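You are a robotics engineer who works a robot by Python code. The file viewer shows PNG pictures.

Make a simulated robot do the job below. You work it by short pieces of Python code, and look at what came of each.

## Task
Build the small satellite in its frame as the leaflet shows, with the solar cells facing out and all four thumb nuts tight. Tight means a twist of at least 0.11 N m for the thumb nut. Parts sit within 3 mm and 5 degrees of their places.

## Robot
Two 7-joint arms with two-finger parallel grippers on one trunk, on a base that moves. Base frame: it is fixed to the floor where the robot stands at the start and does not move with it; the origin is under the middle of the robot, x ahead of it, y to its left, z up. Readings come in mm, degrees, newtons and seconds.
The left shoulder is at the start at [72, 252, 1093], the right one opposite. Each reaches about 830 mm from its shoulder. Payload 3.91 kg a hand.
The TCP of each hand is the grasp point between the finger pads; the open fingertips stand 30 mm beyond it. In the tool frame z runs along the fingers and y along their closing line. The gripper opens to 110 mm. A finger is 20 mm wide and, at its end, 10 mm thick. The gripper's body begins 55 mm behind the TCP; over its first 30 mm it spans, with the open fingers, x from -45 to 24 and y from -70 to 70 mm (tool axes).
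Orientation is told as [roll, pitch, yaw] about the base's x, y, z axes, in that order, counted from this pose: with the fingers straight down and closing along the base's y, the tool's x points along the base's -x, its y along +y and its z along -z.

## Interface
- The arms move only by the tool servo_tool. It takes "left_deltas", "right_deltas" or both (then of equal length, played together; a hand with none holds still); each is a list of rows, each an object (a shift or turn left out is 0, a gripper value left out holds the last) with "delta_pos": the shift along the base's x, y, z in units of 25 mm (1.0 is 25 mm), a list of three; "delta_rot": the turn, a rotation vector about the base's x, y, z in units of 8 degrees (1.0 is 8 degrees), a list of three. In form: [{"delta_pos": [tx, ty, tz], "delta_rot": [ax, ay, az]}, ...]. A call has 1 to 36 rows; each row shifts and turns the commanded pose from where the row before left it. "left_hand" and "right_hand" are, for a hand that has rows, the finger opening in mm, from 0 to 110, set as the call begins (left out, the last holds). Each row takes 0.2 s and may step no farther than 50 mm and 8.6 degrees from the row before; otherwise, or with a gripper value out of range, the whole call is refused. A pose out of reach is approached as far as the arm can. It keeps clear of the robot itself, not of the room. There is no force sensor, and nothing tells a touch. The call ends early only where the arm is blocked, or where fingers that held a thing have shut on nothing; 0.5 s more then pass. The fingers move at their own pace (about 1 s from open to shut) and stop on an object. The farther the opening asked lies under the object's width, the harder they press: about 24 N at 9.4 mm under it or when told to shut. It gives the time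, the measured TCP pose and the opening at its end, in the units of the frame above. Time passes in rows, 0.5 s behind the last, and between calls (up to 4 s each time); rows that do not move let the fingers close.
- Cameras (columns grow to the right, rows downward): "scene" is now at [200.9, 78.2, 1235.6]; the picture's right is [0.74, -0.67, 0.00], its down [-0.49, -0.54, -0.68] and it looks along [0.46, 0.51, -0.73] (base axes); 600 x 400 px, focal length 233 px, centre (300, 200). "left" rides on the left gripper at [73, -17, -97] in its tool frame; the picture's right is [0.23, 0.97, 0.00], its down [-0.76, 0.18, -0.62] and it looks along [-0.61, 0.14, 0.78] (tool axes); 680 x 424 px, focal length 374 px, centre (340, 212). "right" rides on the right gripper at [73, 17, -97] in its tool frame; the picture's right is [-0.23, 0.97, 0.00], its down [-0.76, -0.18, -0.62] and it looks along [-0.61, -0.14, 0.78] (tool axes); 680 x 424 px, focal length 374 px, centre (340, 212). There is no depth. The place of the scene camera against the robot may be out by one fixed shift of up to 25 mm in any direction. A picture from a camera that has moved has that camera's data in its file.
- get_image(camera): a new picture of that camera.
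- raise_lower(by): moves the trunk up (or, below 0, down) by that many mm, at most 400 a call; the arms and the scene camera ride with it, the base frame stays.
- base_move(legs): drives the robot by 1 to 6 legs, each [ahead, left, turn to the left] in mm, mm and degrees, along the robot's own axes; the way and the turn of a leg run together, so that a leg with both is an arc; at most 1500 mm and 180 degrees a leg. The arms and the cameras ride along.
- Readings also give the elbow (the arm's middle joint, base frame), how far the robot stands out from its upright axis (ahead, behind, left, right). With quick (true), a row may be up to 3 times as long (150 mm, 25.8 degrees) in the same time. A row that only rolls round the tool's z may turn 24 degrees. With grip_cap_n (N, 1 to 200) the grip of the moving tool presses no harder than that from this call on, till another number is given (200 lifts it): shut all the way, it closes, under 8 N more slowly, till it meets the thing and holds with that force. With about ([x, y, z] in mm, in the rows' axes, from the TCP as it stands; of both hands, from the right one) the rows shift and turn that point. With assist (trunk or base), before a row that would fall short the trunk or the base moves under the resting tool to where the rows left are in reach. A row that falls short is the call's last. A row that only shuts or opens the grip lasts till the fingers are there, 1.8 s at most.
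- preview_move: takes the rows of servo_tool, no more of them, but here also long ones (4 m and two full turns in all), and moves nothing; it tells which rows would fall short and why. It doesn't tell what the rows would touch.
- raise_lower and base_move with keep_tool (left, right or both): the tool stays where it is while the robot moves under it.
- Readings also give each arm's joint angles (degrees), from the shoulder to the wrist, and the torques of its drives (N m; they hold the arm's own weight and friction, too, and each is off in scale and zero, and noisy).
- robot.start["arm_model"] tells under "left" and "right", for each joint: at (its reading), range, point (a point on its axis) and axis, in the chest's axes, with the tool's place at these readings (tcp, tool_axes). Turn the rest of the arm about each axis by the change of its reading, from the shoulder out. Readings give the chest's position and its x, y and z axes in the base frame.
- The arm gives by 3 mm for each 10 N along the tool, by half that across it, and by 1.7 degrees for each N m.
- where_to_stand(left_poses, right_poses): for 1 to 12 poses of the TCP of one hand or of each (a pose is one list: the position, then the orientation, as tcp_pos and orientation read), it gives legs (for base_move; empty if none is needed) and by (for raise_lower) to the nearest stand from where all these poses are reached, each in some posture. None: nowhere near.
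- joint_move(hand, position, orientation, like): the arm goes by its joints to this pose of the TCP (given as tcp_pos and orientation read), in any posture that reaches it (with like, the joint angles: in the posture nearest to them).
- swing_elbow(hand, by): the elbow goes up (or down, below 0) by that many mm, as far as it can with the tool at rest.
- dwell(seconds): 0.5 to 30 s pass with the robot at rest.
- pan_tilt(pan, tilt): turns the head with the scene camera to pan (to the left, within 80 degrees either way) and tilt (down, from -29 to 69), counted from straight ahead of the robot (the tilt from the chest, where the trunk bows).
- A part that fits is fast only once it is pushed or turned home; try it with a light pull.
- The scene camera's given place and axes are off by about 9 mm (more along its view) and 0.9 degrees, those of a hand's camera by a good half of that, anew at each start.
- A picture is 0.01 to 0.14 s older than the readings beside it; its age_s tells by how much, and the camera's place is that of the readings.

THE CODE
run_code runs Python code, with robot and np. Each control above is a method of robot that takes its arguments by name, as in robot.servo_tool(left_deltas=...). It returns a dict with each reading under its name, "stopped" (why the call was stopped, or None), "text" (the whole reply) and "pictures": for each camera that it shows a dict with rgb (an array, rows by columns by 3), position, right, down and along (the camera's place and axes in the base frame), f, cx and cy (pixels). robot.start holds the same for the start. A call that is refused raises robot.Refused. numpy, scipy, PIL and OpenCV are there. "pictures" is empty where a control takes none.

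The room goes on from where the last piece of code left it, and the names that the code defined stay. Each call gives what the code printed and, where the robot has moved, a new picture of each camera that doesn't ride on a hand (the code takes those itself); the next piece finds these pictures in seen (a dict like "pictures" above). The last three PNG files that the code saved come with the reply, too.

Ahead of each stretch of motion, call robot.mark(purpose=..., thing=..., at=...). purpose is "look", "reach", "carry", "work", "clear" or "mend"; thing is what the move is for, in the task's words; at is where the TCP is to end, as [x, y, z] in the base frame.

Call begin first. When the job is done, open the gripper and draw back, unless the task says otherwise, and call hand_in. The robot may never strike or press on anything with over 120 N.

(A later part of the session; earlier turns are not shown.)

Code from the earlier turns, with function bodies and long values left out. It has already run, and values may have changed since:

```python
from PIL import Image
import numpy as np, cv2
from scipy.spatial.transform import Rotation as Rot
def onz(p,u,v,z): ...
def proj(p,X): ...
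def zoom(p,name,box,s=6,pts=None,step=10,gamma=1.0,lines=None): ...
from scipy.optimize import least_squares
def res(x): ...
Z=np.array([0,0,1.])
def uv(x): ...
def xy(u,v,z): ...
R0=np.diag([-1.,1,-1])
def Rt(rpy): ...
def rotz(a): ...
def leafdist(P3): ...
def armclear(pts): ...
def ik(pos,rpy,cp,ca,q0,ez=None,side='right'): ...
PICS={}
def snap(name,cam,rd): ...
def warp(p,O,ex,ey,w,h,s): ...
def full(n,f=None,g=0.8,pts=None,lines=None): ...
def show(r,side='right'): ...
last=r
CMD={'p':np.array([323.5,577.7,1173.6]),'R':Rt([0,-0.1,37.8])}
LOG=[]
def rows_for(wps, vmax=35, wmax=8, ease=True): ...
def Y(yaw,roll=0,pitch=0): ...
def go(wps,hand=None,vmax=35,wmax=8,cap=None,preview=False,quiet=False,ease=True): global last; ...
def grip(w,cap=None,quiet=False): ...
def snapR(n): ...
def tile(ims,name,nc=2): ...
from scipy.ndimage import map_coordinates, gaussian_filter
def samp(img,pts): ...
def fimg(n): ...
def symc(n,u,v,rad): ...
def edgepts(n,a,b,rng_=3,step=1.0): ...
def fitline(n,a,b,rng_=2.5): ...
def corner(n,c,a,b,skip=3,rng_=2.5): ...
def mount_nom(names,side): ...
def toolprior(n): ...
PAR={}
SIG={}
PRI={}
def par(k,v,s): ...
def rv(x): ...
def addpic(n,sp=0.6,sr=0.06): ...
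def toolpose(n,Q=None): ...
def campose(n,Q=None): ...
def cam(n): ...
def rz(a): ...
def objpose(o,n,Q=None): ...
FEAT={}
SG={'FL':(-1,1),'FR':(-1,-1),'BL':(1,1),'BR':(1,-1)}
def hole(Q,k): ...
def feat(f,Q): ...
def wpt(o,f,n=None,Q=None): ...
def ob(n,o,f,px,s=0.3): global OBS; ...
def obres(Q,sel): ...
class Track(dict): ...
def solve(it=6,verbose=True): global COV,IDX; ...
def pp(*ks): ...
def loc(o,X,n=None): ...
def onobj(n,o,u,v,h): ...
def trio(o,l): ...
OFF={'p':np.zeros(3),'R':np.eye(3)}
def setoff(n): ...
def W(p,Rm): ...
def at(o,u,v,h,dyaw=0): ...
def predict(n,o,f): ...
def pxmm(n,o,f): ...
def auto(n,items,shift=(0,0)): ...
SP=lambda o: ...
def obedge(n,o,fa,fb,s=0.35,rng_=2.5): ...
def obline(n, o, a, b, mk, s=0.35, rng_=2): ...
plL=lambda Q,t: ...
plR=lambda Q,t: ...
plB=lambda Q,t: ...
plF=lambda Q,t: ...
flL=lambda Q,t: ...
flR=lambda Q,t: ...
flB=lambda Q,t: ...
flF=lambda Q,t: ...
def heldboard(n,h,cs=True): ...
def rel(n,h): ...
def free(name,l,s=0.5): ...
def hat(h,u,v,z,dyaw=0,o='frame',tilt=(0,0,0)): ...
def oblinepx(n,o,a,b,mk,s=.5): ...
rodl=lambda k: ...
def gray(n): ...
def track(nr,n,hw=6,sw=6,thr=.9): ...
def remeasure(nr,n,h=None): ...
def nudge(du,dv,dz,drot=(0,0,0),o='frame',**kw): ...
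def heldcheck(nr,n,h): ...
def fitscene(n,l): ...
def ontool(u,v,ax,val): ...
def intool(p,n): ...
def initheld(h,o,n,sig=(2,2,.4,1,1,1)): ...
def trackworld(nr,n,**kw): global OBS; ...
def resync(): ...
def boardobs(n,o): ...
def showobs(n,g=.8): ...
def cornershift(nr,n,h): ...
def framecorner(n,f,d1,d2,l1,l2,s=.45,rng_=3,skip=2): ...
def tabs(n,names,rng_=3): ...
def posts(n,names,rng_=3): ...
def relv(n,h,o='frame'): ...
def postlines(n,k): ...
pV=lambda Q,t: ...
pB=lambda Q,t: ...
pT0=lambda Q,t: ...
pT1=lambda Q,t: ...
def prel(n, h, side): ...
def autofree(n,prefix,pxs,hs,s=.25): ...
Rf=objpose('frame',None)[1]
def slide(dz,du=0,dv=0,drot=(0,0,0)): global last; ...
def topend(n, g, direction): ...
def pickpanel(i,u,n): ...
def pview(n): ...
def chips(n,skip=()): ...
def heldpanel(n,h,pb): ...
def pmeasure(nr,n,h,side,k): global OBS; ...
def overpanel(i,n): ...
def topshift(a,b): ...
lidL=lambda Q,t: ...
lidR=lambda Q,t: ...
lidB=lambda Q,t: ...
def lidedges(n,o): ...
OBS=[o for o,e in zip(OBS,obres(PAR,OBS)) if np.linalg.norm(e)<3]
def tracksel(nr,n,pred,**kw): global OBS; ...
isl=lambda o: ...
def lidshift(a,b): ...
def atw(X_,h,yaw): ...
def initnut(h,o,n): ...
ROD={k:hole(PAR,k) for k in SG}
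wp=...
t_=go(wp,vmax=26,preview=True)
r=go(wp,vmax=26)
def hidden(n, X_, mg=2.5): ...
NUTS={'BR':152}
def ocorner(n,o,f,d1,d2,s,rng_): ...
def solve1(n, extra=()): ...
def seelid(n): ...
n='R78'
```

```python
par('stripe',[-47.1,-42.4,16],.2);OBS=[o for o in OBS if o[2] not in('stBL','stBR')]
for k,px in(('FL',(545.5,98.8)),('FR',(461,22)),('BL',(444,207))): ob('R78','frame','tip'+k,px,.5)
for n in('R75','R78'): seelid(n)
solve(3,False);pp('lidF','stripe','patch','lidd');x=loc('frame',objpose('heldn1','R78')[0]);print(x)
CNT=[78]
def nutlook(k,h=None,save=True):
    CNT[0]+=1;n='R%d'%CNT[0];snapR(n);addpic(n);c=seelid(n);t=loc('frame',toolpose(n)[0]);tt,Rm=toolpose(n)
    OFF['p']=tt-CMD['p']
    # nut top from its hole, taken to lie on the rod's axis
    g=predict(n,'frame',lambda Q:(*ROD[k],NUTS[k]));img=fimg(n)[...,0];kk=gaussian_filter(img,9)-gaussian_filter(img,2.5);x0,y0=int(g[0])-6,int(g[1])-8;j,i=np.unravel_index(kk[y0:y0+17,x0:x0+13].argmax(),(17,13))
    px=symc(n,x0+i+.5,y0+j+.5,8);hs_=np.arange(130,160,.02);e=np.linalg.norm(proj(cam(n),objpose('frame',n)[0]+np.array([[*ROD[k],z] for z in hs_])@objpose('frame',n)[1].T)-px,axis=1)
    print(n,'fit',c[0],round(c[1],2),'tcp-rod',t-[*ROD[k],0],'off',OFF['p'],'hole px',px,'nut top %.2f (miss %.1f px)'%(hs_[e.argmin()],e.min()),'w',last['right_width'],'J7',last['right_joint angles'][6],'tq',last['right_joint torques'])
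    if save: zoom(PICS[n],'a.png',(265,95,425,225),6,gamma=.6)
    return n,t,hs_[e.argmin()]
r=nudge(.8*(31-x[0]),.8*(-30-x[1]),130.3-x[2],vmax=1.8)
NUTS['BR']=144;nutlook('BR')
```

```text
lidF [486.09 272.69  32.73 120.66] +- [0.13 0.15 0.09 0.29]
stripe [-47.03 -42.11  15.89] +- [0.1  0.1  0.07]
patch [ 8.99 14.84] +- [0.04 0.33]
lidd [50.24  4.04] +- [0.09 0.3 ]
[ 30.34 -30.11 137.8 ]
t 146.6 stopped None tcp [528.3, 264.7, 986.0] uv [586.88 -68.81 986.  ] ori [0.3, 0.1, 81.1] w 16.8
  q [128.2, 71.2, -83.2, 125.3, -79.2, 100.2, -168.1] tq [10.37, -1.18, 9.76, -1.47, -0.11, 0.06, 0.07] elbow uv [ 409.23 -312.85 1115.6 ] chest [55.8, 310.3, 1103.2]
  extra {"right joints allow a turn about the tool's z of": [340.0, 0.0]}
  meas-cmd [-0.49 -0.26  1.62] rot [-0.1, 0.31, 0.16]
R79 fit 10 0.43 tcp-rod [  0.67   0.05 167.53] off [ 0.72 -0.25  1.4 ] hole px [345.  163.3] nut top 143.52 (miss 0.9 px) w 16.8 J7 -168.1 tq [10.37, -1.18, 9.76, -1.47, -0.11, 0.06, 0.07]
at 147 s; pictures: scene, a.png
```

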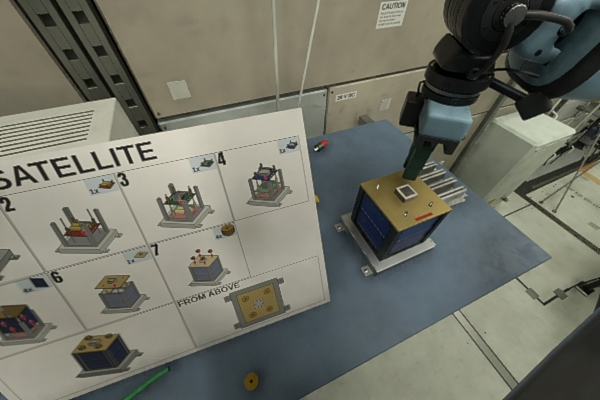

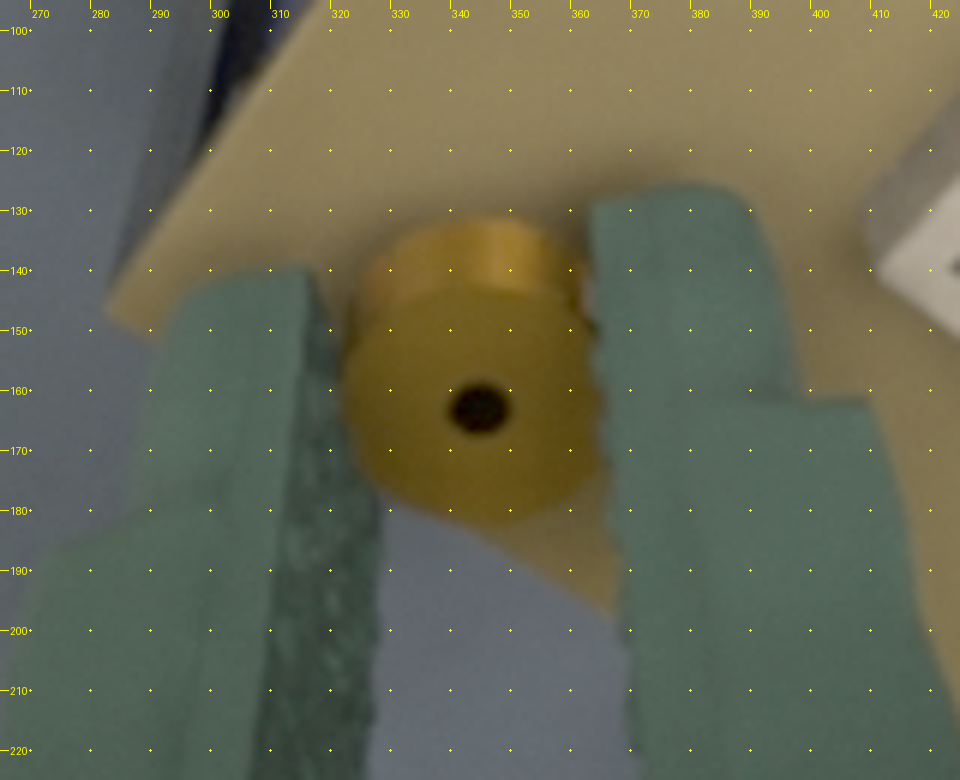

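```python
r=nudge(-.25,0,-2,vmax=1);nutlook('BR')
ax=CMD['R'][:,2]
for rows in ([{'delta_rot':list(ax*20/8),'delta_pos':[0,0,-0.05/25]}],):
    try: print(robot.preview_move(right_deltas=rows)['text'])
    except Exception as e: print(e)
```

```text
t 147.5 stopped None tcp [529.6, 264.6, 984.0] uv [587.92 -69.61 984.  ] ori [0.3, 0.1, 81.1] w 16.8
  q [128.0, 71.3, -83.3, 125.4, -79.4, 100.1, -168.2] tq [10.26, -1.1, 9.68, -1.59, -0.13, 0.04, 0.07] elbow uv [ 411.61 -316.32 1114.3 ] chest [55.8, 310.3, 1103.2]
  extra {"right joints allow a turn about the tool's z of": [340.0, 0.0]}
  meas-cmd [ 1.02 -0.23  1.62] rot [-0.1, 0.31, 0.16]
R80 fit 10 0.33 tcp-rod [  0.7    0.02 165.89] off [ 0.96 -0.12  1.75] hole px [345.01 163.29] nut top 141.90 (miss 0.9 px) w 16.8 J7 -168.2 tq [10.26, -1.1, 9.68, -1.59, -0.13, 0.04, 0.07]
every row is in reach
at 148 s; pictures: scene, a.png
```

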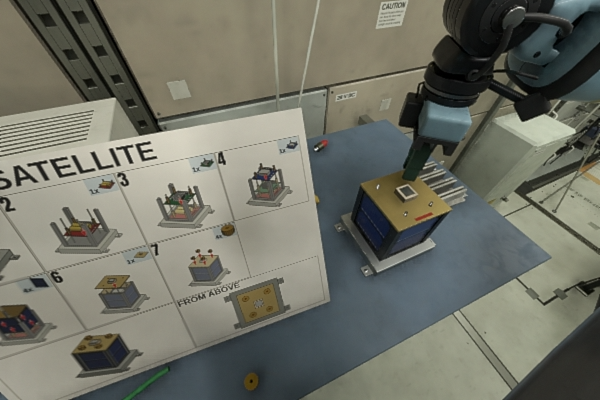

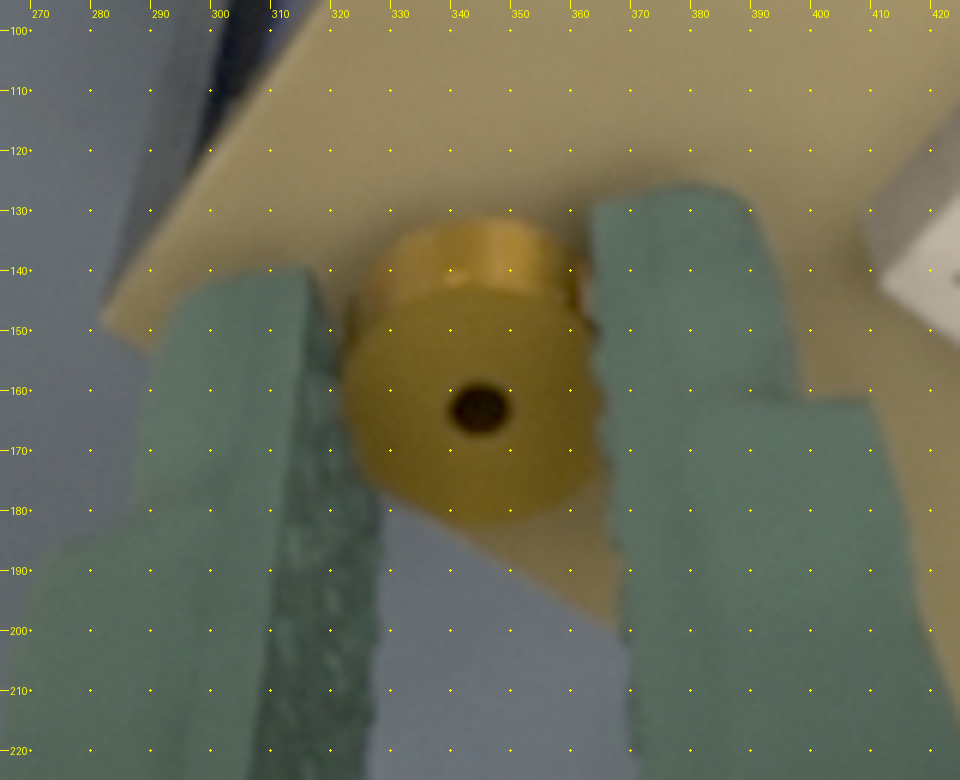

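```python
r=nudge(-.25,0,-1.9,vmax=1);nutlook('BR')
```

```text
t 148.2 stopped None tcp [529.4, 263.9, 981.6] uv [587.36 -70.08 981.6 ] ori [0.2, 0.1, 81.1] w 17.0
  q [127.8, 71.4, -83.3, 125.6, -79.6, 99.9, -168.1] tq [9.59, -1.22, 9.62, -0.74, 0.52, 0.11, 0.12] elbow uv [ 411.61 -316.32 1114.3 ] chest [55.8, 310.4, 1103.2]
  extra {"right joints allow a turn about the tool's z of": [340.0, 0.0]}
  meas-cmd [ 1.03 -0.79  1.12] rot [-0.12, 0.21, 0.16]
R81 fit 10 0.32 tcp-rod [  0.44   0.28 164.41] off [0.81 0.1  2.17] hole px [345.1  163.01] nut top 140.16 (miss 0.0 px) w 17.0 J7 -168.1 tq [9.59, -1.22, 9.62, -0.74, 0.52, 0.11, 0.12]
at 148 s; pictures: scene, a.png
```

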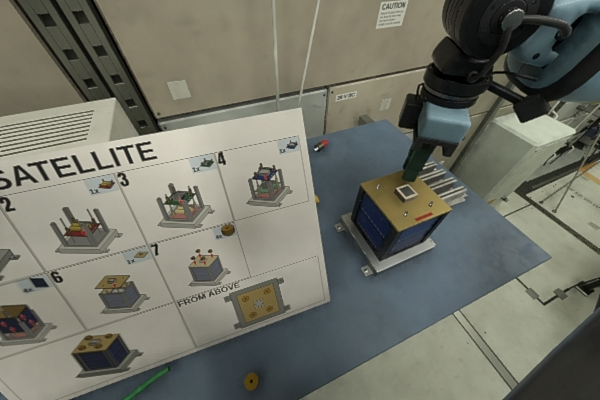

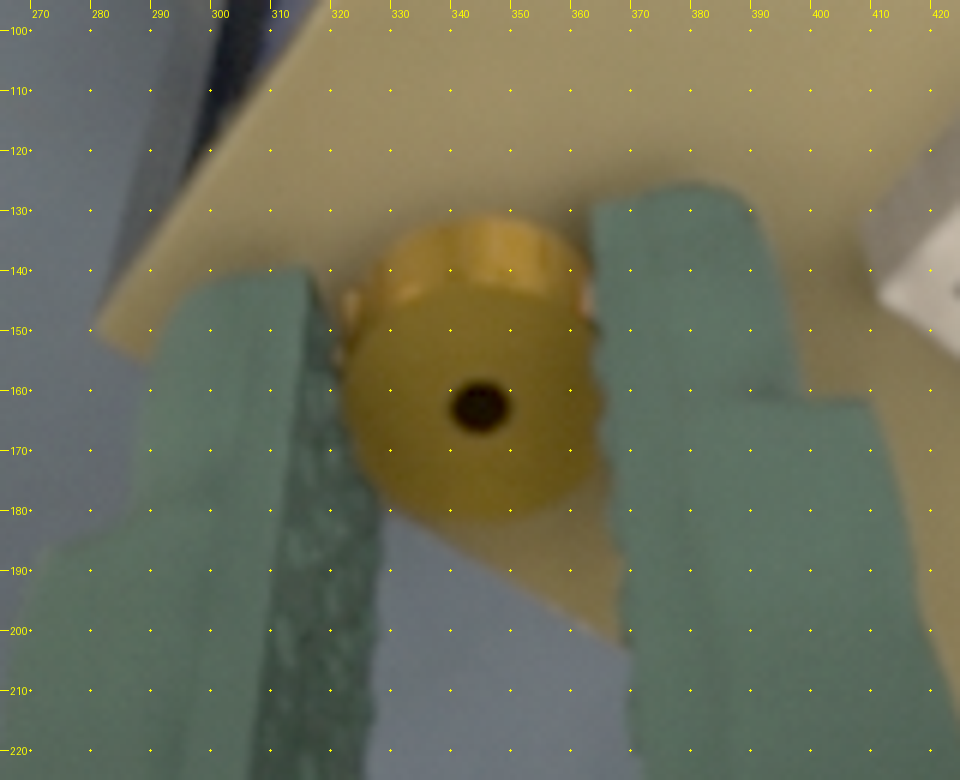

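```python
def turn(deg,dz=0,hand=None,cap=None,step=18,shift=(0,0,0),pre=0):
    # deg>0: clockwise seen from above (about the tool's z)
    global last
    n_=int(np.ceil(abs(deg)/step))+(1 if abs(deg)>step else 0);w=np.ones(n_)
    if n_>2: w[0]=w[-1]=.5
    w/=w.sum();ax=CMD['R'][:,2];d=Z*dz+Rf@np.array(shift,float)
    rows=[{}]*pre+[{'delta_rot':[float(a) for a in ax*deg*x/8],'delta_pos':[float(a) for a in d*x/25]} for x in w]
    kw={}
    if hand is not None: kw['right_hand']=hand
    if cap is not None: kw['grip_cap_n']=cap
    r=robot.servo_tool(right_deltas=rows,**kw);last=r
    CMD['p']=CMD['p']+d;CMD['R']=rv(ax*deg)@CMD['R']
    lag=np.degrees(Rot.from_matrix(Rt(r['right_orientation'])@CMD['R'].T).as_rotvec())
    print('turn',deg,'t',r['t'],r['stopped'],'J7',r['right_joint angles'][6],'w',r['right_width'],'rot err',lag,'tq',r['right_joint torques'])
    return r
robot.mark(purpose='work',thing='first thumb nut',at=list(wpt('frame',lambda Q:(31,-30,161.5))))
try: turn(165,-0.6,cap=8,shift=(-.3,-.15,0))
except robot.Refused as e: print(e)
NUTS['BR']=140;nutlook('BR')
```

```text
turn 165 t 150.8 None J7 -3.2 w 15.9 rot err [-0.16  0.09  0.16] tq [9.31, -1.79, 9.29, -1.34, -0.07, -0.16, 0.14]
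R82 fit 11 1.03 tcp-rod [  0.23   0.22 163.32] off [0.84 0.22 1.69] hole px [343.16 163.58] nut top 138.20 (miss 2.0 px) w 15.9 J7 -3.2 tq [9.31, -1.79, 9.29, -1.34, -0.07, -0.16, 0.14]
at 151 s; pictures: scene, a.png
```

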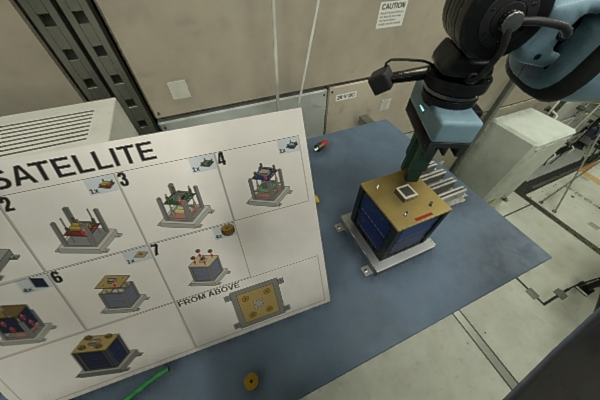

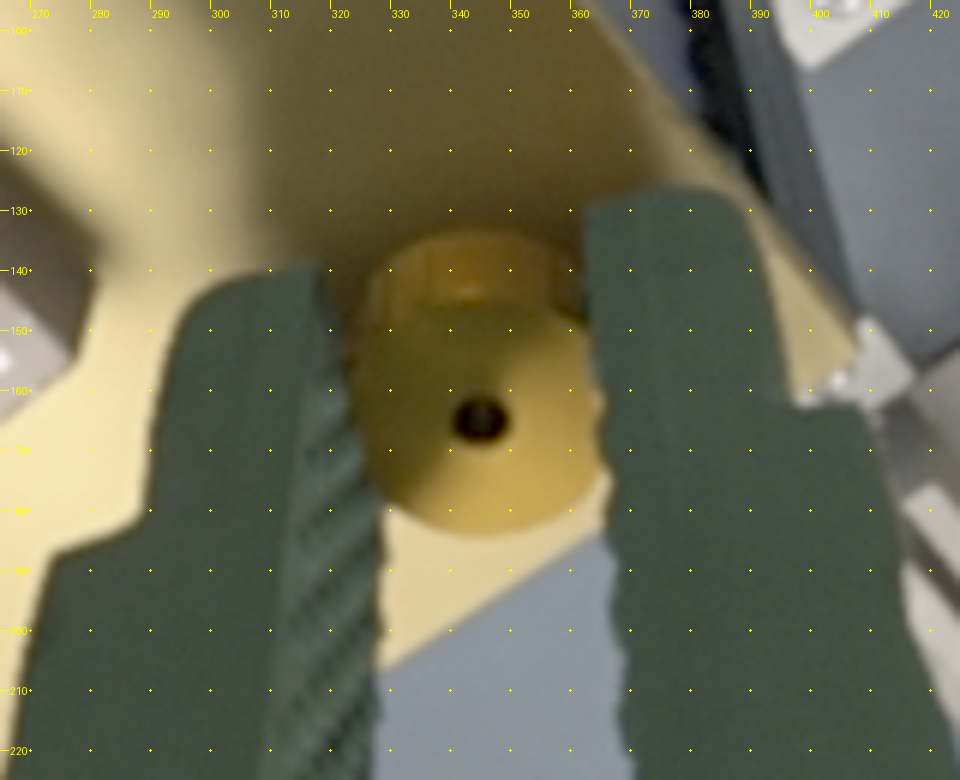

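```python
def darkc(n,g):
    img=fimg(n)[...,0];c=np.array(g,float)
    for it in range(3):
        pts=[]
        for a in np.linspace(0,2*np.pi,24,endpoint=False):
            d=np.array([np.cos(a),np.sin(a)]);s=np.arange(1.5,9,.1);v=samp(fimg(n),c+s[:,None]*d)[:,0];th=(v[:25].min()+v[-8:].mean())/2;i=np.where(v<th)[0]
            if len(i): pts.append(c+s[i[-1]]*d)
        pts=np.array(pts,np.float32);c=np.array(cv2.fitEllipse(pts)[0])
    return c
def nutlook(k,save=True):
    CNT[0]+=1;n='R%d'%CNT[0];snapR(n);addpic(n);c=seelid(n);t=loc('frame',toolpose(n)[0]);tt,Rm=toolpose(n)
    OFF['p']=tt-CMD['p']
    g=predict(n,'frame',lambda Q:(*ROD[k],NUTS[k]));img=fimg(n)[...,0];kk=gaussian_filter(img,9)/(gaussian_filter(img,2.5)+5);x0,y0=int(g[0])-6,int(g[1])-8;j,i=np.unravel_index(kk[y0:y0+17,x0:x0+13].argmax(),(17,13))
    px=darkc(n,(x0+i+.5,y0+j+.5));hs_=np.arange(130,160,.02);e=np.linalg.norm(proj(cam(n),objpose('frame',n)[0]+np.array([[*ROD[k],z] for z in hs_])@objpose('frame',n)[1].T)-px,axis=1)
    print(n,'fit',c[0],round(c[1],2),'tcp-rod',t-[*ROD[k],0],'off',OFF['p'],'hole px',px,'nut top %.2f (miss %.1f px)'%(hs_[e.argmin()],e.min()))
    if save: zoom(PICS[n],'a.png',(265,95,425,225),6,gamma=.6)
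    return n,t-[*ROD[k],0],hs_[e.argmin()]
print(darkc('R81',(345,163)),darkc('R82',(345,165)))
turn(165,-0.8)
NUTS['BR']=139;nutlook('BR')
```

```text
[345.07 162.93] [345.37 165.21]
turn 165 t 153.3 None J7 161.9 w 15.9 rot err [-0.17 -0.26 -0.14] tq [9.21, -3.45, 9.09, -1.82, 0.11, -0.39, 0.11]
R83 fit 6 0.59 tcp-rod [ -0.24   0.22 162.6 ] off [ 0.45 -0.03  1.77] hole px [345.37 165.73] nut top 139.70 (miss 0.7 px)
at 153 s; pictures: scene, a.png
```

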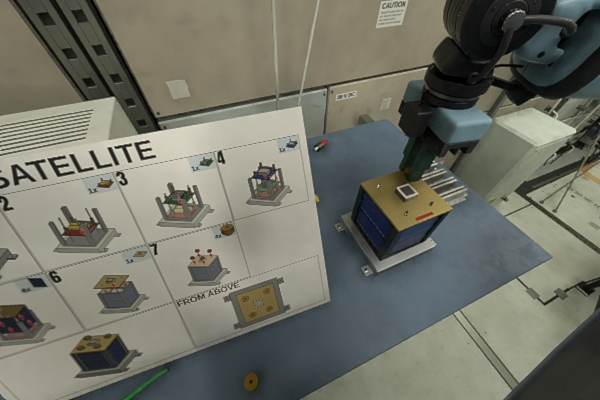

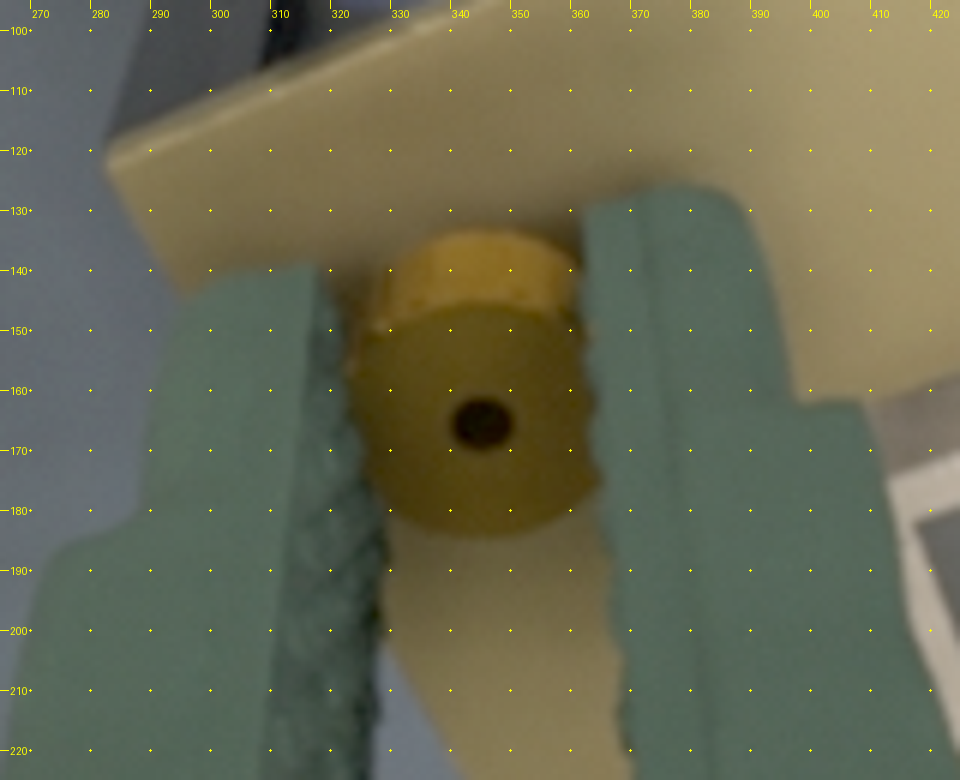

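```python
def stroke(k,deg=330,dz=-.5,cap=8,sh=(0,0,0)):
    r=turn(-deg,0,hand=23,step=23.5,pre=1,shift=sh);assert r['stopped'] is None and r['right_width']>20
    a=nutlook(k,False)
    r=turn(deg,dz,hand=5,cap=cap,step=20,pre=1);assert r['stopped'] is None
    b=nutlook(k);return a,b
a,b=stroke('BR',sh=(0,-.15,0))
tile([zoom(PICS[x[0]],None,(300,120,390,200),9,gamma=.6) for x in(a,b)],'a.png')
```

```text
turn -330 t 157.3 None J7 -168.1 w 22.9 rot err [-0.    0.3   0.16] tq [10.21, -1.55, 10.0, -1.93, -0.09, 0.18, 0.09]
R84 fit 8 0.36 tcp-rod [ -0.11   0.92 161.96] off [0.1  0.75 1.13] hole px [343.06 165.7 ] nut top 139.62 (miss 0.2 px)
turn 330 t 161.9 None J7 161.3 w 16.2 rot err [-0.09  0.09  0.16] tq [9.9, -2.97, 10.12, -1.83, -0.11, 0.14, 0.1]
R85 fit 6 0.66 tcp-rod [ -0.09   0.37 161.22] off [0.41 0.29 0.89] hole px [345.34 166.36] nut top 139.16 (miss 0.7 px)
at 162 s; pictures: scene, a.png
```

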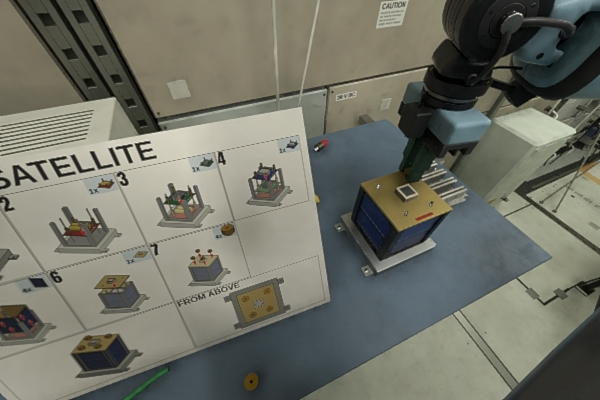

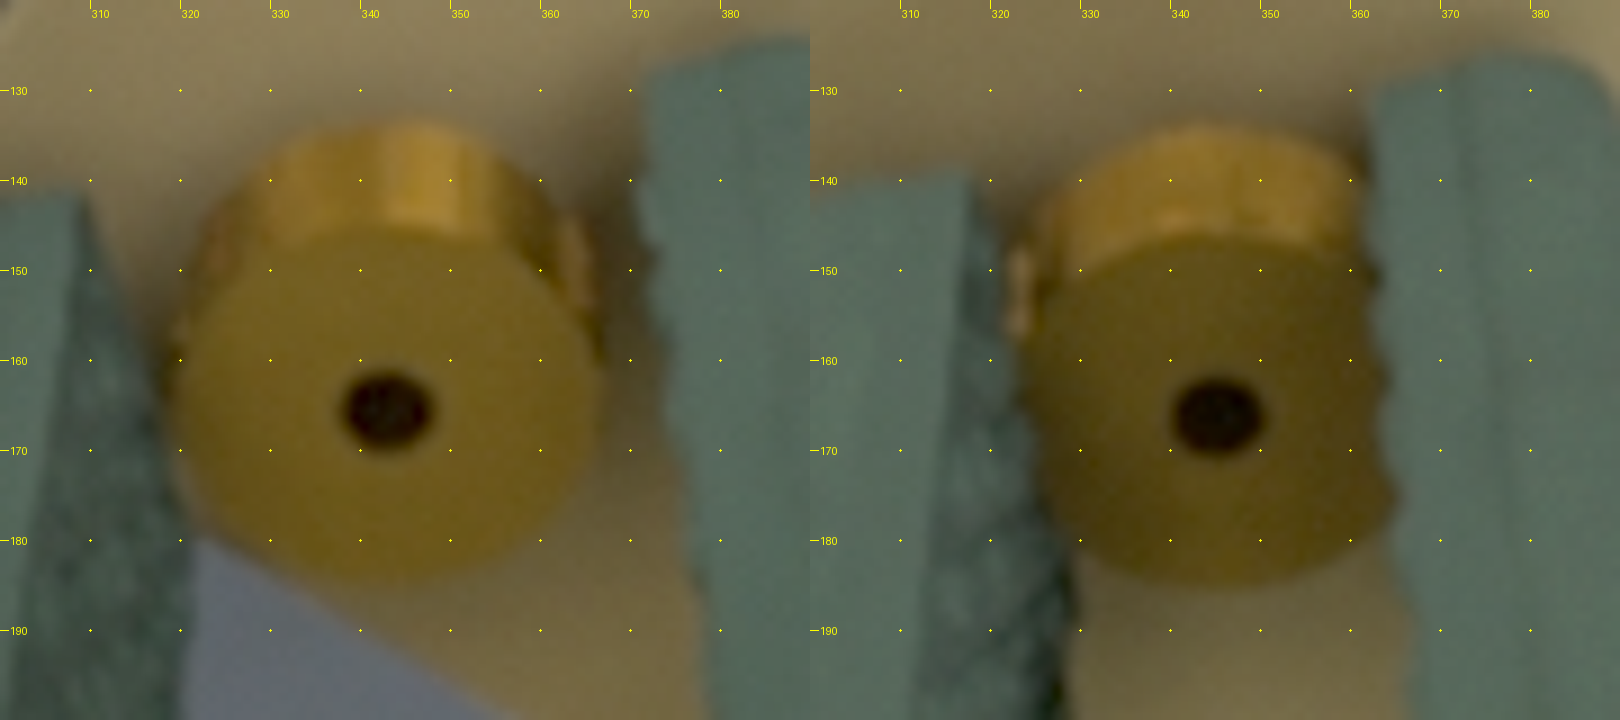

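```python
prev=b[2]
for i in range(3):
    a,b=stroke('BR',dz=-.5,sh=(0,-.15 if i==0 else 0,0))
    if last['right_joint torques'][6]>0.19 or prev-b[2]<0.25: break
    prev=b[2]
```

```text
turn -330 t 166.0 None J7 -168.2 w 23.0 rot err [0.1  0.28 0.16] tq [10.21, -1.42, 9.64, -1.43, -0.19, 0.03, 0.12]
R86 fit 8 0.34 tcp-rod [  0.03   0.59 162.4 ] off [0.31 0.67 2.07] hole px [343.6  164.09] nut top 138.80 (miss 0.1 px)
turn 330 t 170.8 None J7 161.4 w 15.9 rot err [-0.25  0.24  0.16] tq [9.99, -2.91, 10.24, -1.62, -0.18, 0.07, 0.12]
R87 fit 6 0.83 tcp-rod [  0.09   0.17 161.78] off [0.59 0.35 1.95] hole px [345.22 165.17] nut top 138.56 (miss 0.1 px)
turn -330 t 174.8 None J7 -168.1 w 22.7 rot err [-0.    0.3   0.16] tq [10.07, -1.86, 9.92, -1.81, -0.05, 0.16, 0.14]
R88 fit 8 0.33 tcp-rod [ -0.22   0.39 162.68] off [0.21 0.38 2.84] hole px [343.74 163.71] nut top 138.22 (miss 0.0 px)
turn 330 t 180.2 None J7 161.4 w 16.0 rot err [-0.25  0.24  0.16] tq [12.45, -3.05, 12.14, -2.72, -0.03, 0.34, 0.05]
R89 fit 6 0.72 tcp-rod [  0.08   0.5  160.97] off [0.4  0.63 1.64] hole px [345.29 164.74] nut top 137.94 (miss 0.6 px)
turn -330 t 184.9 None J7 -168.1 w 23.4 rot err [-0.22  0.23  0.26] tq [10.13, -0.85, 9.52, -1.33, -0.14, 0.05, 0.12]
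R90 fit 8 0.31 tcp-rod [  0.04   0.01 161.94] off [0.63 0.19 2.61] hole px [345.02 164.27] nut top 137.72 (miss 0.0 px)
turn 330 t 189.8 None J7 161.5 w 16.5 rot err [-0.21  0.15  0.06] tq [9.94, -2.98, 10.25, -1.67, 0.02, 0.13, 0.05]
R91 fit 6 0.61 tcp-rod [  0.06   0.68 161.83] off [0.28 0.76 3.  ] hole px [345.12 162.87] nut top 137.68 (miss 0.7 px)
at 190 s; pictures: scene, a.png
```

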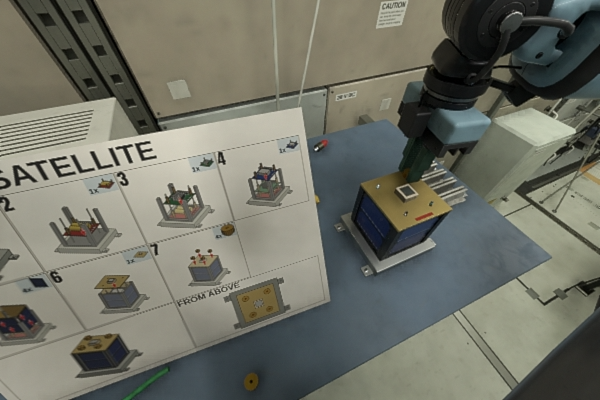

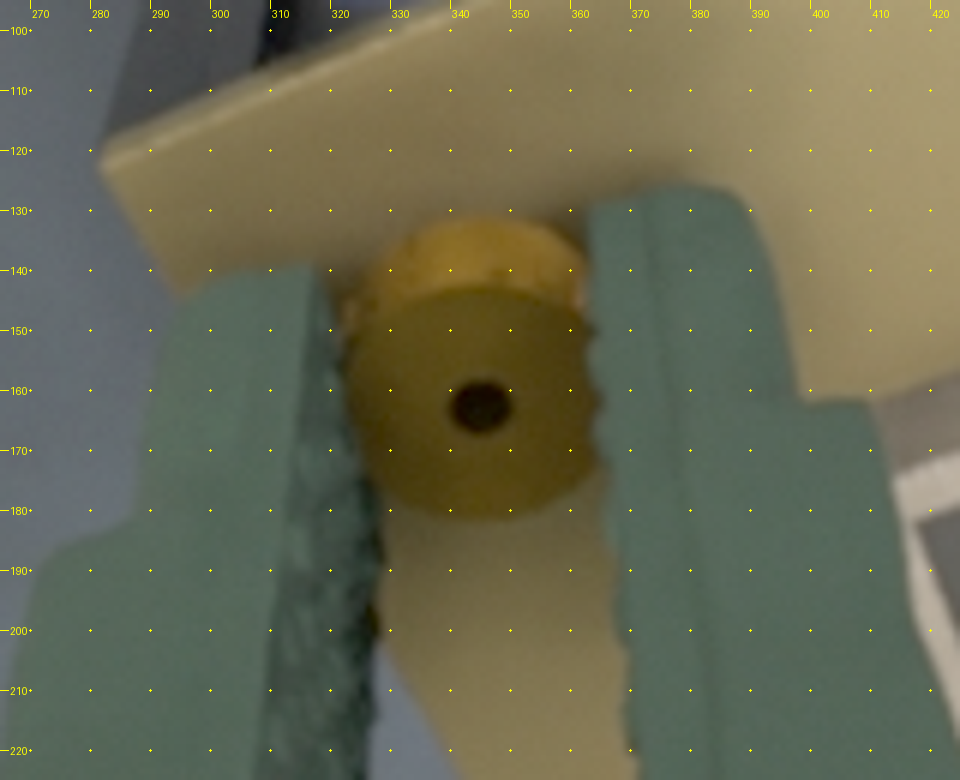

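```python
tq7=[l[2]['right_joint torques'][6] for l in LOG];print('J7 baseline',np.mean(tq7),np.std(tq7))
r=turn(-120,0,hand=23,step=23.5,pre=1)
a=nutlook('BR',False)
r=turn(12,0,hand=3,cap=14,step=3,pre=1);b=nutlook('BR',False)
r=turn(12,0,step=3);c=nutlook('BR',False)
tile([zoom(PICS[x[0]],None,(312,125,378,190),9,gamma=.6) for x in(a,b,c)],'a.png',3)
```

```text
J7 baseline 0.07666666666666666 0.02893159236953675
turn -120 t 192.5 None J7 41.7 w 22.8 rot err [0.01 0.08 0.06] tq [10.25, -2.6, 9.78, -1.68, -0.11, 0.04, 0.12]
R92 fit 5 0.86 tcp-rod [  0.24   0.13 162.18] off [0.74 0.4  3.34] hole px [345.51 163.42] nut top 136.96 (miss 0.0 px)
turn 12 t 194.4 None J7 53.5 w 16.4 rot err [ 0.06 -0.3   0.46] tq [9.95, -2.12, 9.95, -1.91, -0.05, 0.04, 0.19]
R93 fit 6 1.23 tcp-rod [  0.49   0.05 161.85] off [0.99 0.48 3.01] hole px [345.42 164.14] nut top 136.62 (miss 0.0 px)
turn 12 t 195.7 None J7 65.7 w 16.7 rot err [-0.18 -0.4   0.36] tq [9.97, -2.39, 9.82, -2.16, -0.08, 0.06, 0.14]
R94 fit 4 1.2 tcp-rod [  0.67   0.03 161.97] off [1.15 0.55 3.14] hole px [345.44 164.09] nut top 136.40 (miss 0.2 px)
at 196 s; pictures: scene, a.png
```

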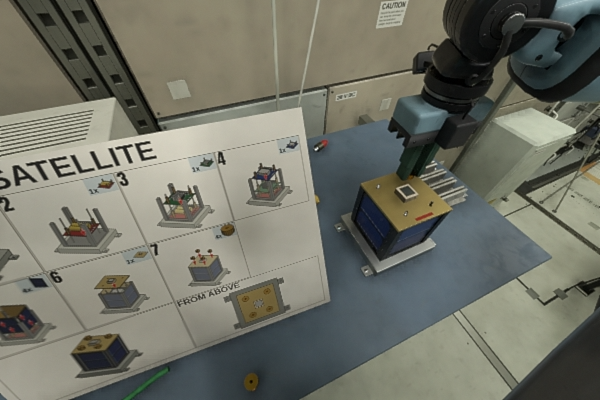

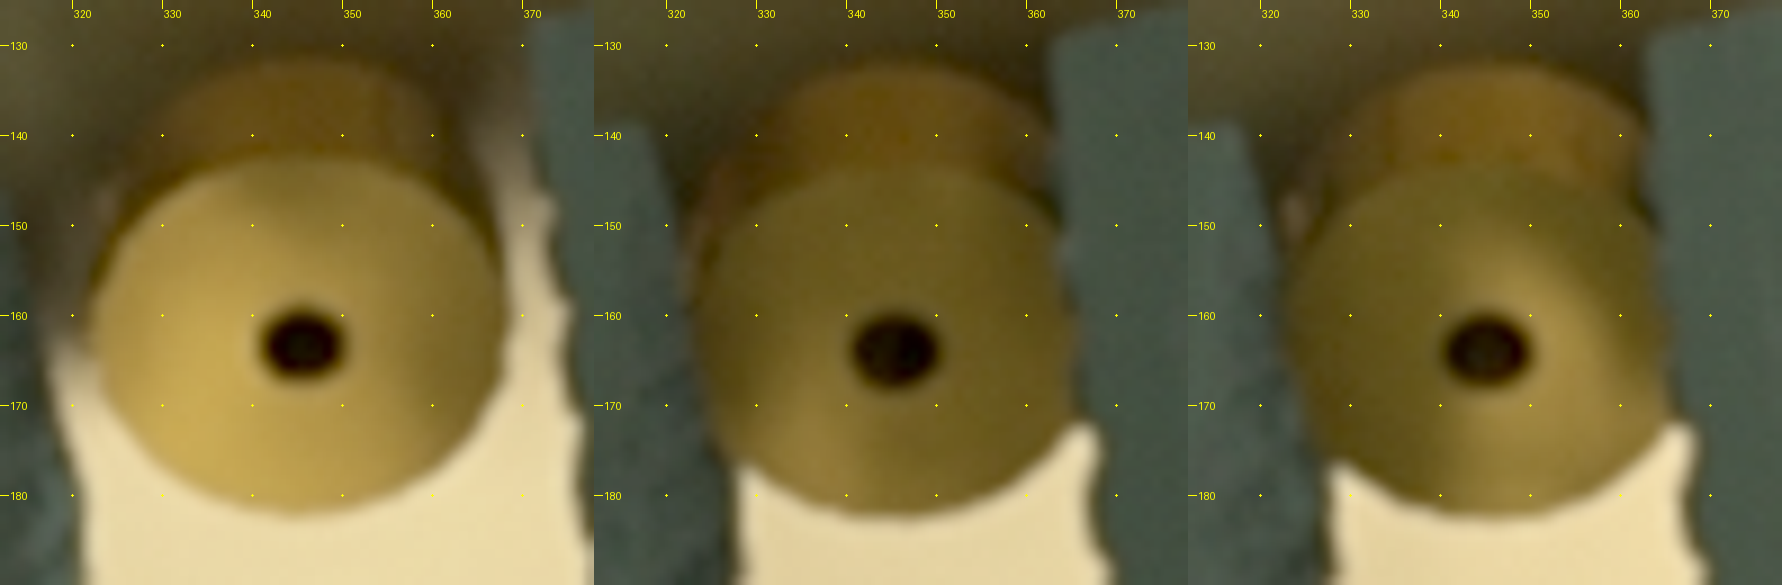

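```python
def avgpic(n,k=12):
    a=np.mean([robot.get_image(camera='right')['pictures']['right']['rgb'].astype(float) for _ in range(k)],0);return a
AV=[]
for i,(d,cap) in enumerate([(10,20),(5,20),(5,20)]):
    r=turn(d,0,hand=3,cap=cap,step=2.6,pre=1 if i==0 else 0);AV.append(avgpic(0,8))
def ribs(a,c=(345.4,164)):
    # brightness along the nut's side, against the angle
    ang=np.radians(np.arange(-55,55.1,1));out=[]
    for dy in(5,6,7,8): out.append(samp(a,np.stack([c[0]+23.3*np.sin(ang),c[1]-dy-20.5*np.cos(ang)],-1)).sum(-1))
    v=np.log(np.mean(out,0));return v-gaussian_filter(v,8)
ims=[]
for a in AV:
    c=a[122:192,310:380].sum(-1);c=np.log(c+5);c=c-gaussian_filter(c,3);ims.append(Image.fromarray(np.clip(128+c*900,0,255).astype(np.uint8)).resize((560,560),Image.BICUBIC).convert('RGB'))
tile(ims,'a.png',3)
```

```text
turn 10 t 197.2 None J7 75.7 w 16.3 rot err [-0.15 -0.35  0.16] tq [9.83, -2.21, 10.1, -1.65, 0.02, 0.08, 0.08]
turn 5 t 198.1 None J7 80.7 w 15.8 rot err [-0.16 -0.43  0.26] tq [10.05, -2.14, 10.06, -1.94, -0.15, 0.09, 0.11]
turn 5 t 199.0 None J7 85.7 w 15.7 rot err [-0.31 -0.34  0.36] tq [9.99, -2.18, 10.04, -1.76, -0.11, 0.05, 0.23]
at 199 s; pictures: scene, a.png
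```

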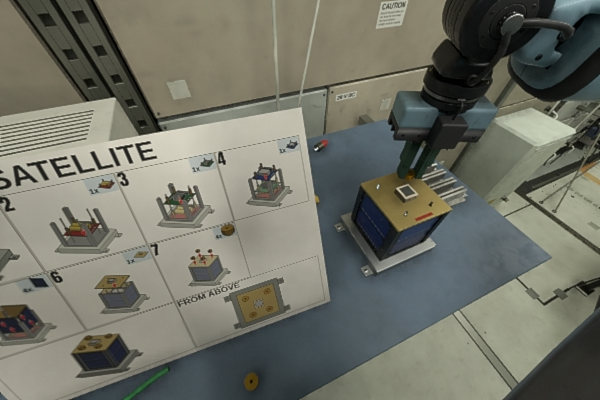

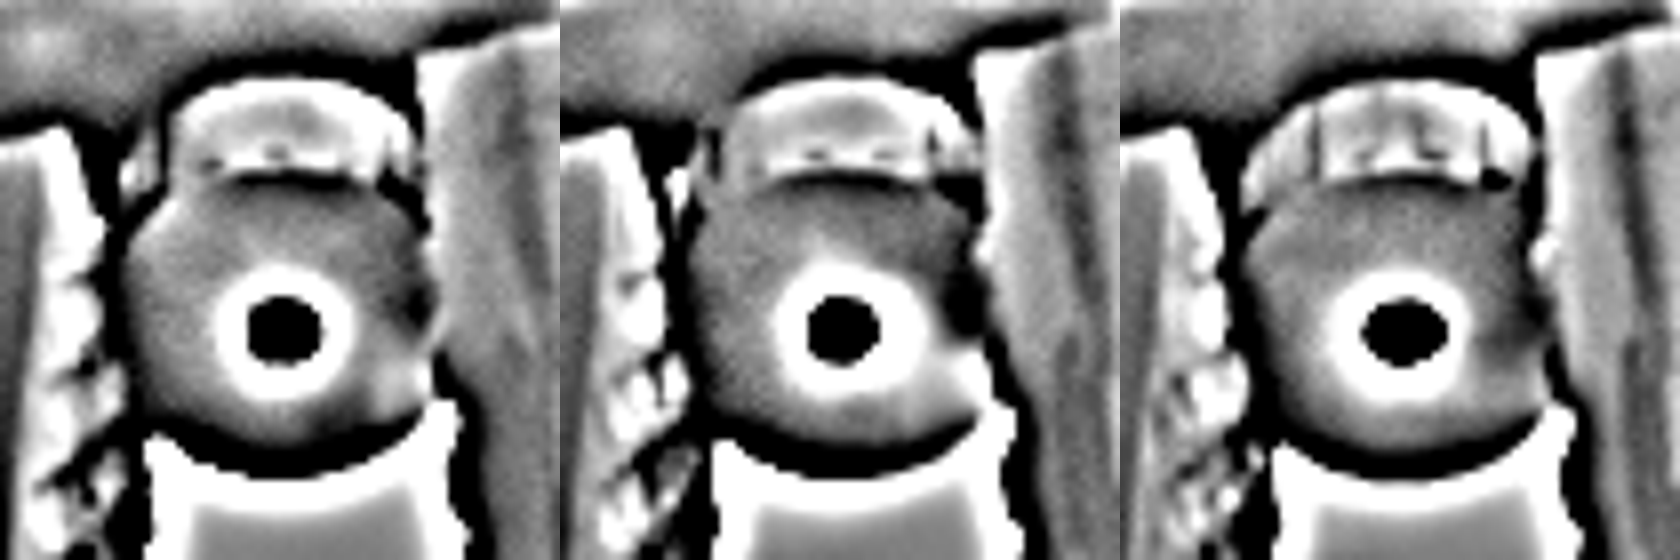

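```python
import inspect
robot.mark(purpose="work",thing="thumb nut",at=[float(a) for a in last['right_tcp_pos']])
A0=avgpic(0,10)
r=turn(15,0,hand=0,cap=200,step=3,pre=1)
A1=avgpic(0,10)
r=turn(15,0,step=3)
A2=avgpic(0,10)
from PIL import Image
def crop(A,box=(285,105,405,215),s=5):
    a=A[box[1]:box[3],box[0]:box[2]];a=255*(a/255)**.6
    return np.array(Image.fromarray(a.clip(0,255).astype('uint8')).resize((a.shape[1]*s,a.shape[0]*s),Image.BICUBIC))
Image.fromarray(np.hstack([crop(a) for a in(A0,A1,A2)])).save('a.png')
g=robot.get_image(camera='right');print(g['text'])
```

```text
turn 15 t 200.7 None J7 100.3 w 15.5 rot err [-0.19 -0.28  0.66] tq [10.09, -2.42, 9.97, -2.06, -0.13, 0.1, 0.29]
turn 15 t 202.1 None J7 115.6 w 16.7 rot err [-0.26 -0.24  0.46] tq [9.99, -2.48, 9.94, -1.97, -0.15, 0.12, 0.22]
taken
at 202 s; pictures: scene, a.png
```

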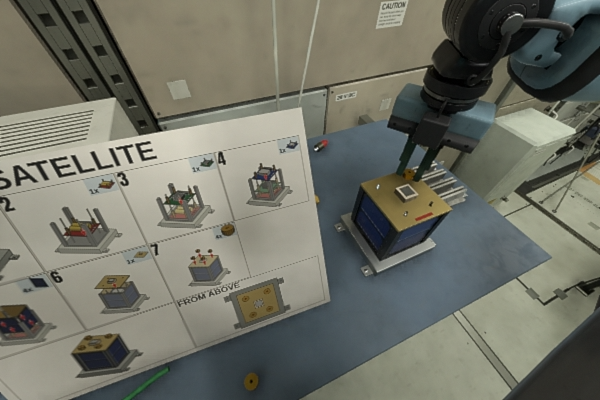

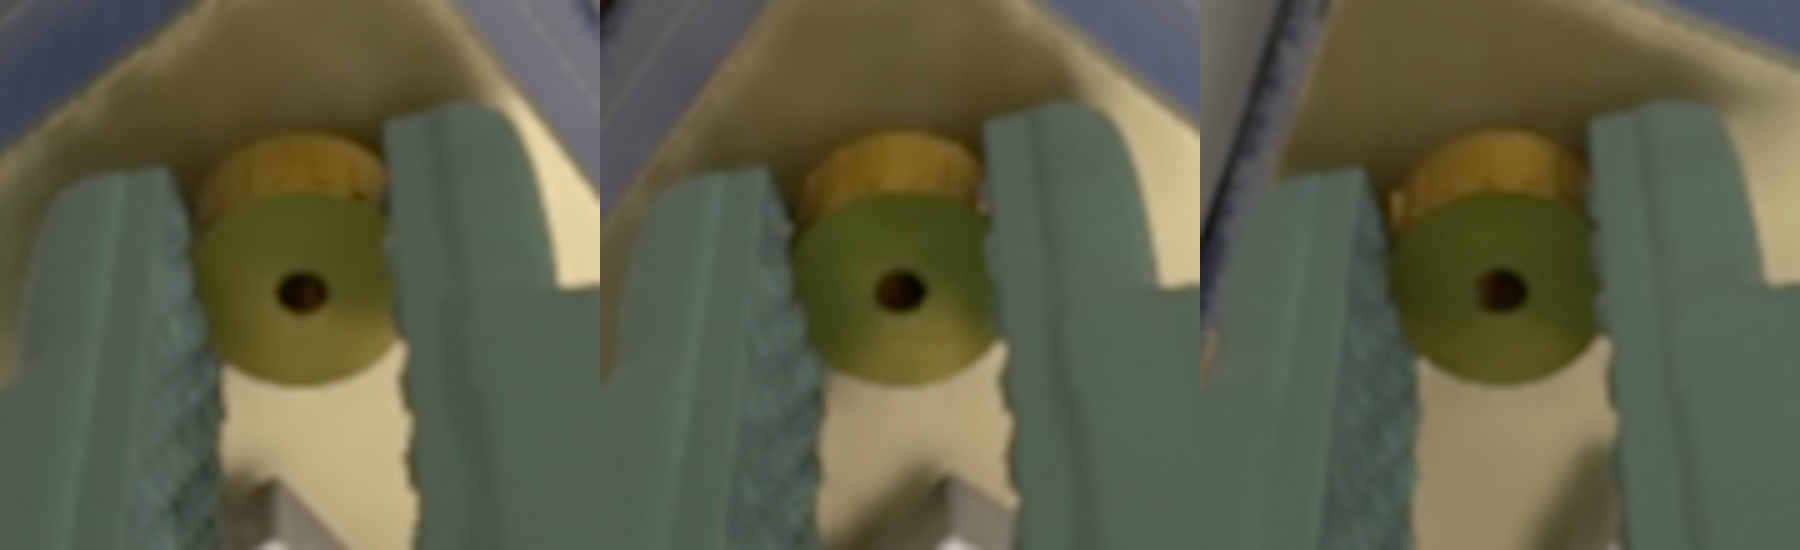

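```python
nutlook('BR',False)
print([k for k in PICS if k[0]=='S'])
print([k for k in PAR if 'nut' in k],[PAR[k] for k in PAR if 'nut' in k])
```

```text
R95 fit 5 1.03 tcp-rod [ -0.06  -0.18 162.02] off [ 0.66 -0.02  3.18] hole px [345.77 163.29] nut top 136.68 (miss 0.8 px)
['S0', 'S1', 'S2a', 'S2', 'S3', 'S14', 'S16']
['nuth', 'nut1'] [array([12.93]), array([710.09, 349.44,   0.  ])]
at 202 s; pictures: none, as the robot has not moved
```

```python
p=snap('S20','scene',last)
zt=PAR['zt'][0]
X=onz(p,251.5,380.5,zt+13);print(X,uv(X))
# check with known things
for nm,px,h in[('FLrod',(406,212),132),('BLrod',(378,186),132),('FRrod',(433,201),132)]:
    print(nm,loc('frame',onz(p,*px,zt+h)))
zoom(p,'a.png',(100,320,300,400),6)
print({k:PAR[k] for k in PAR if k.startswith('heldn')})
```

```text
[217.94 441.17 831.25] [424.37 249.08 831.25]
FLrod [-42.33   3.7  132.  ]
BLrod [ 19.    10.68 132.  ]
FRrod [-41.62 -49.29 132.  ]
{'heldn1': array([ -0.21,   0.04, -37.38,  -0.  ,   0.  ,   0.  ])}
at 202 s; pictures: a.png
```

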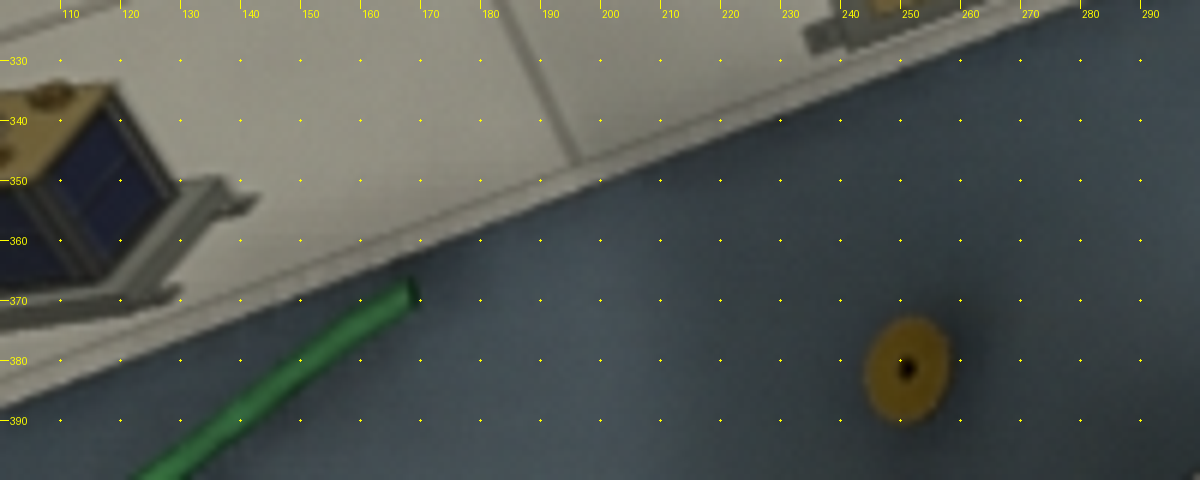

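```python
def yawof(Rm): 
    H=Rm@R0.T;return np.degrees(np.arctan2(H[1,0],H[0,0]))
y0=yawof(CMD['R']);print(y0)
OFF['p']=np.array([.6,0,1.2])
y0=y0-360
wps=[(CMD['p']+Z*30,CMD['R']),W(xy(560,-50,zt+215),Y(y0+30)),W(xy(490,20,zt+215),Y(y0+110)),W(xy(442,130,zt+175),Y(y0+180)),W(xy(440,255,zt+105),Y(28)),W(xy(440,268,zt+75),Y(33))]
rows,_,_=rows_for(wps,40,8.3);print(len(rows))
print(go(wps,vmax=40,wmax=8.3,preview=True))
q,e,pts=ik(xy(440,268,zt+38),[0,0,33],np.array(last['chest position']),last['chest axes'],np.array(last['right_joint angles'])+[0,0,0,0,0,0,-200],1120);print(q,e,[uv(a) for a in pts])
print(uv(PICS['S20']['position']),uv(np.array(last['chest position'])))
```

```text
156.9384624140266
31
every row is in reach
[ 125.91    4.94 -103.2   125.52  -92.79   76.39  -54.99] 0.000203924566919458 [array([ 247.73,   49.34, 1093.82]), array([ 253.15,  -20.45, 1093.82]), array([ 352.47,  -21.32, 1103.63]), array([ 585.2 ,    5.82, 1119.98]), array([ 555.68,  101.16, 1095.39]), array([ 440.07,  268.06, 1046.23]), array([440.  , 268.  , 991.24])]
[ 384.48  194.8  1229.9 ] [ 216.41  229.46 1103.9 ]
at 202 s; pictures: scene
```

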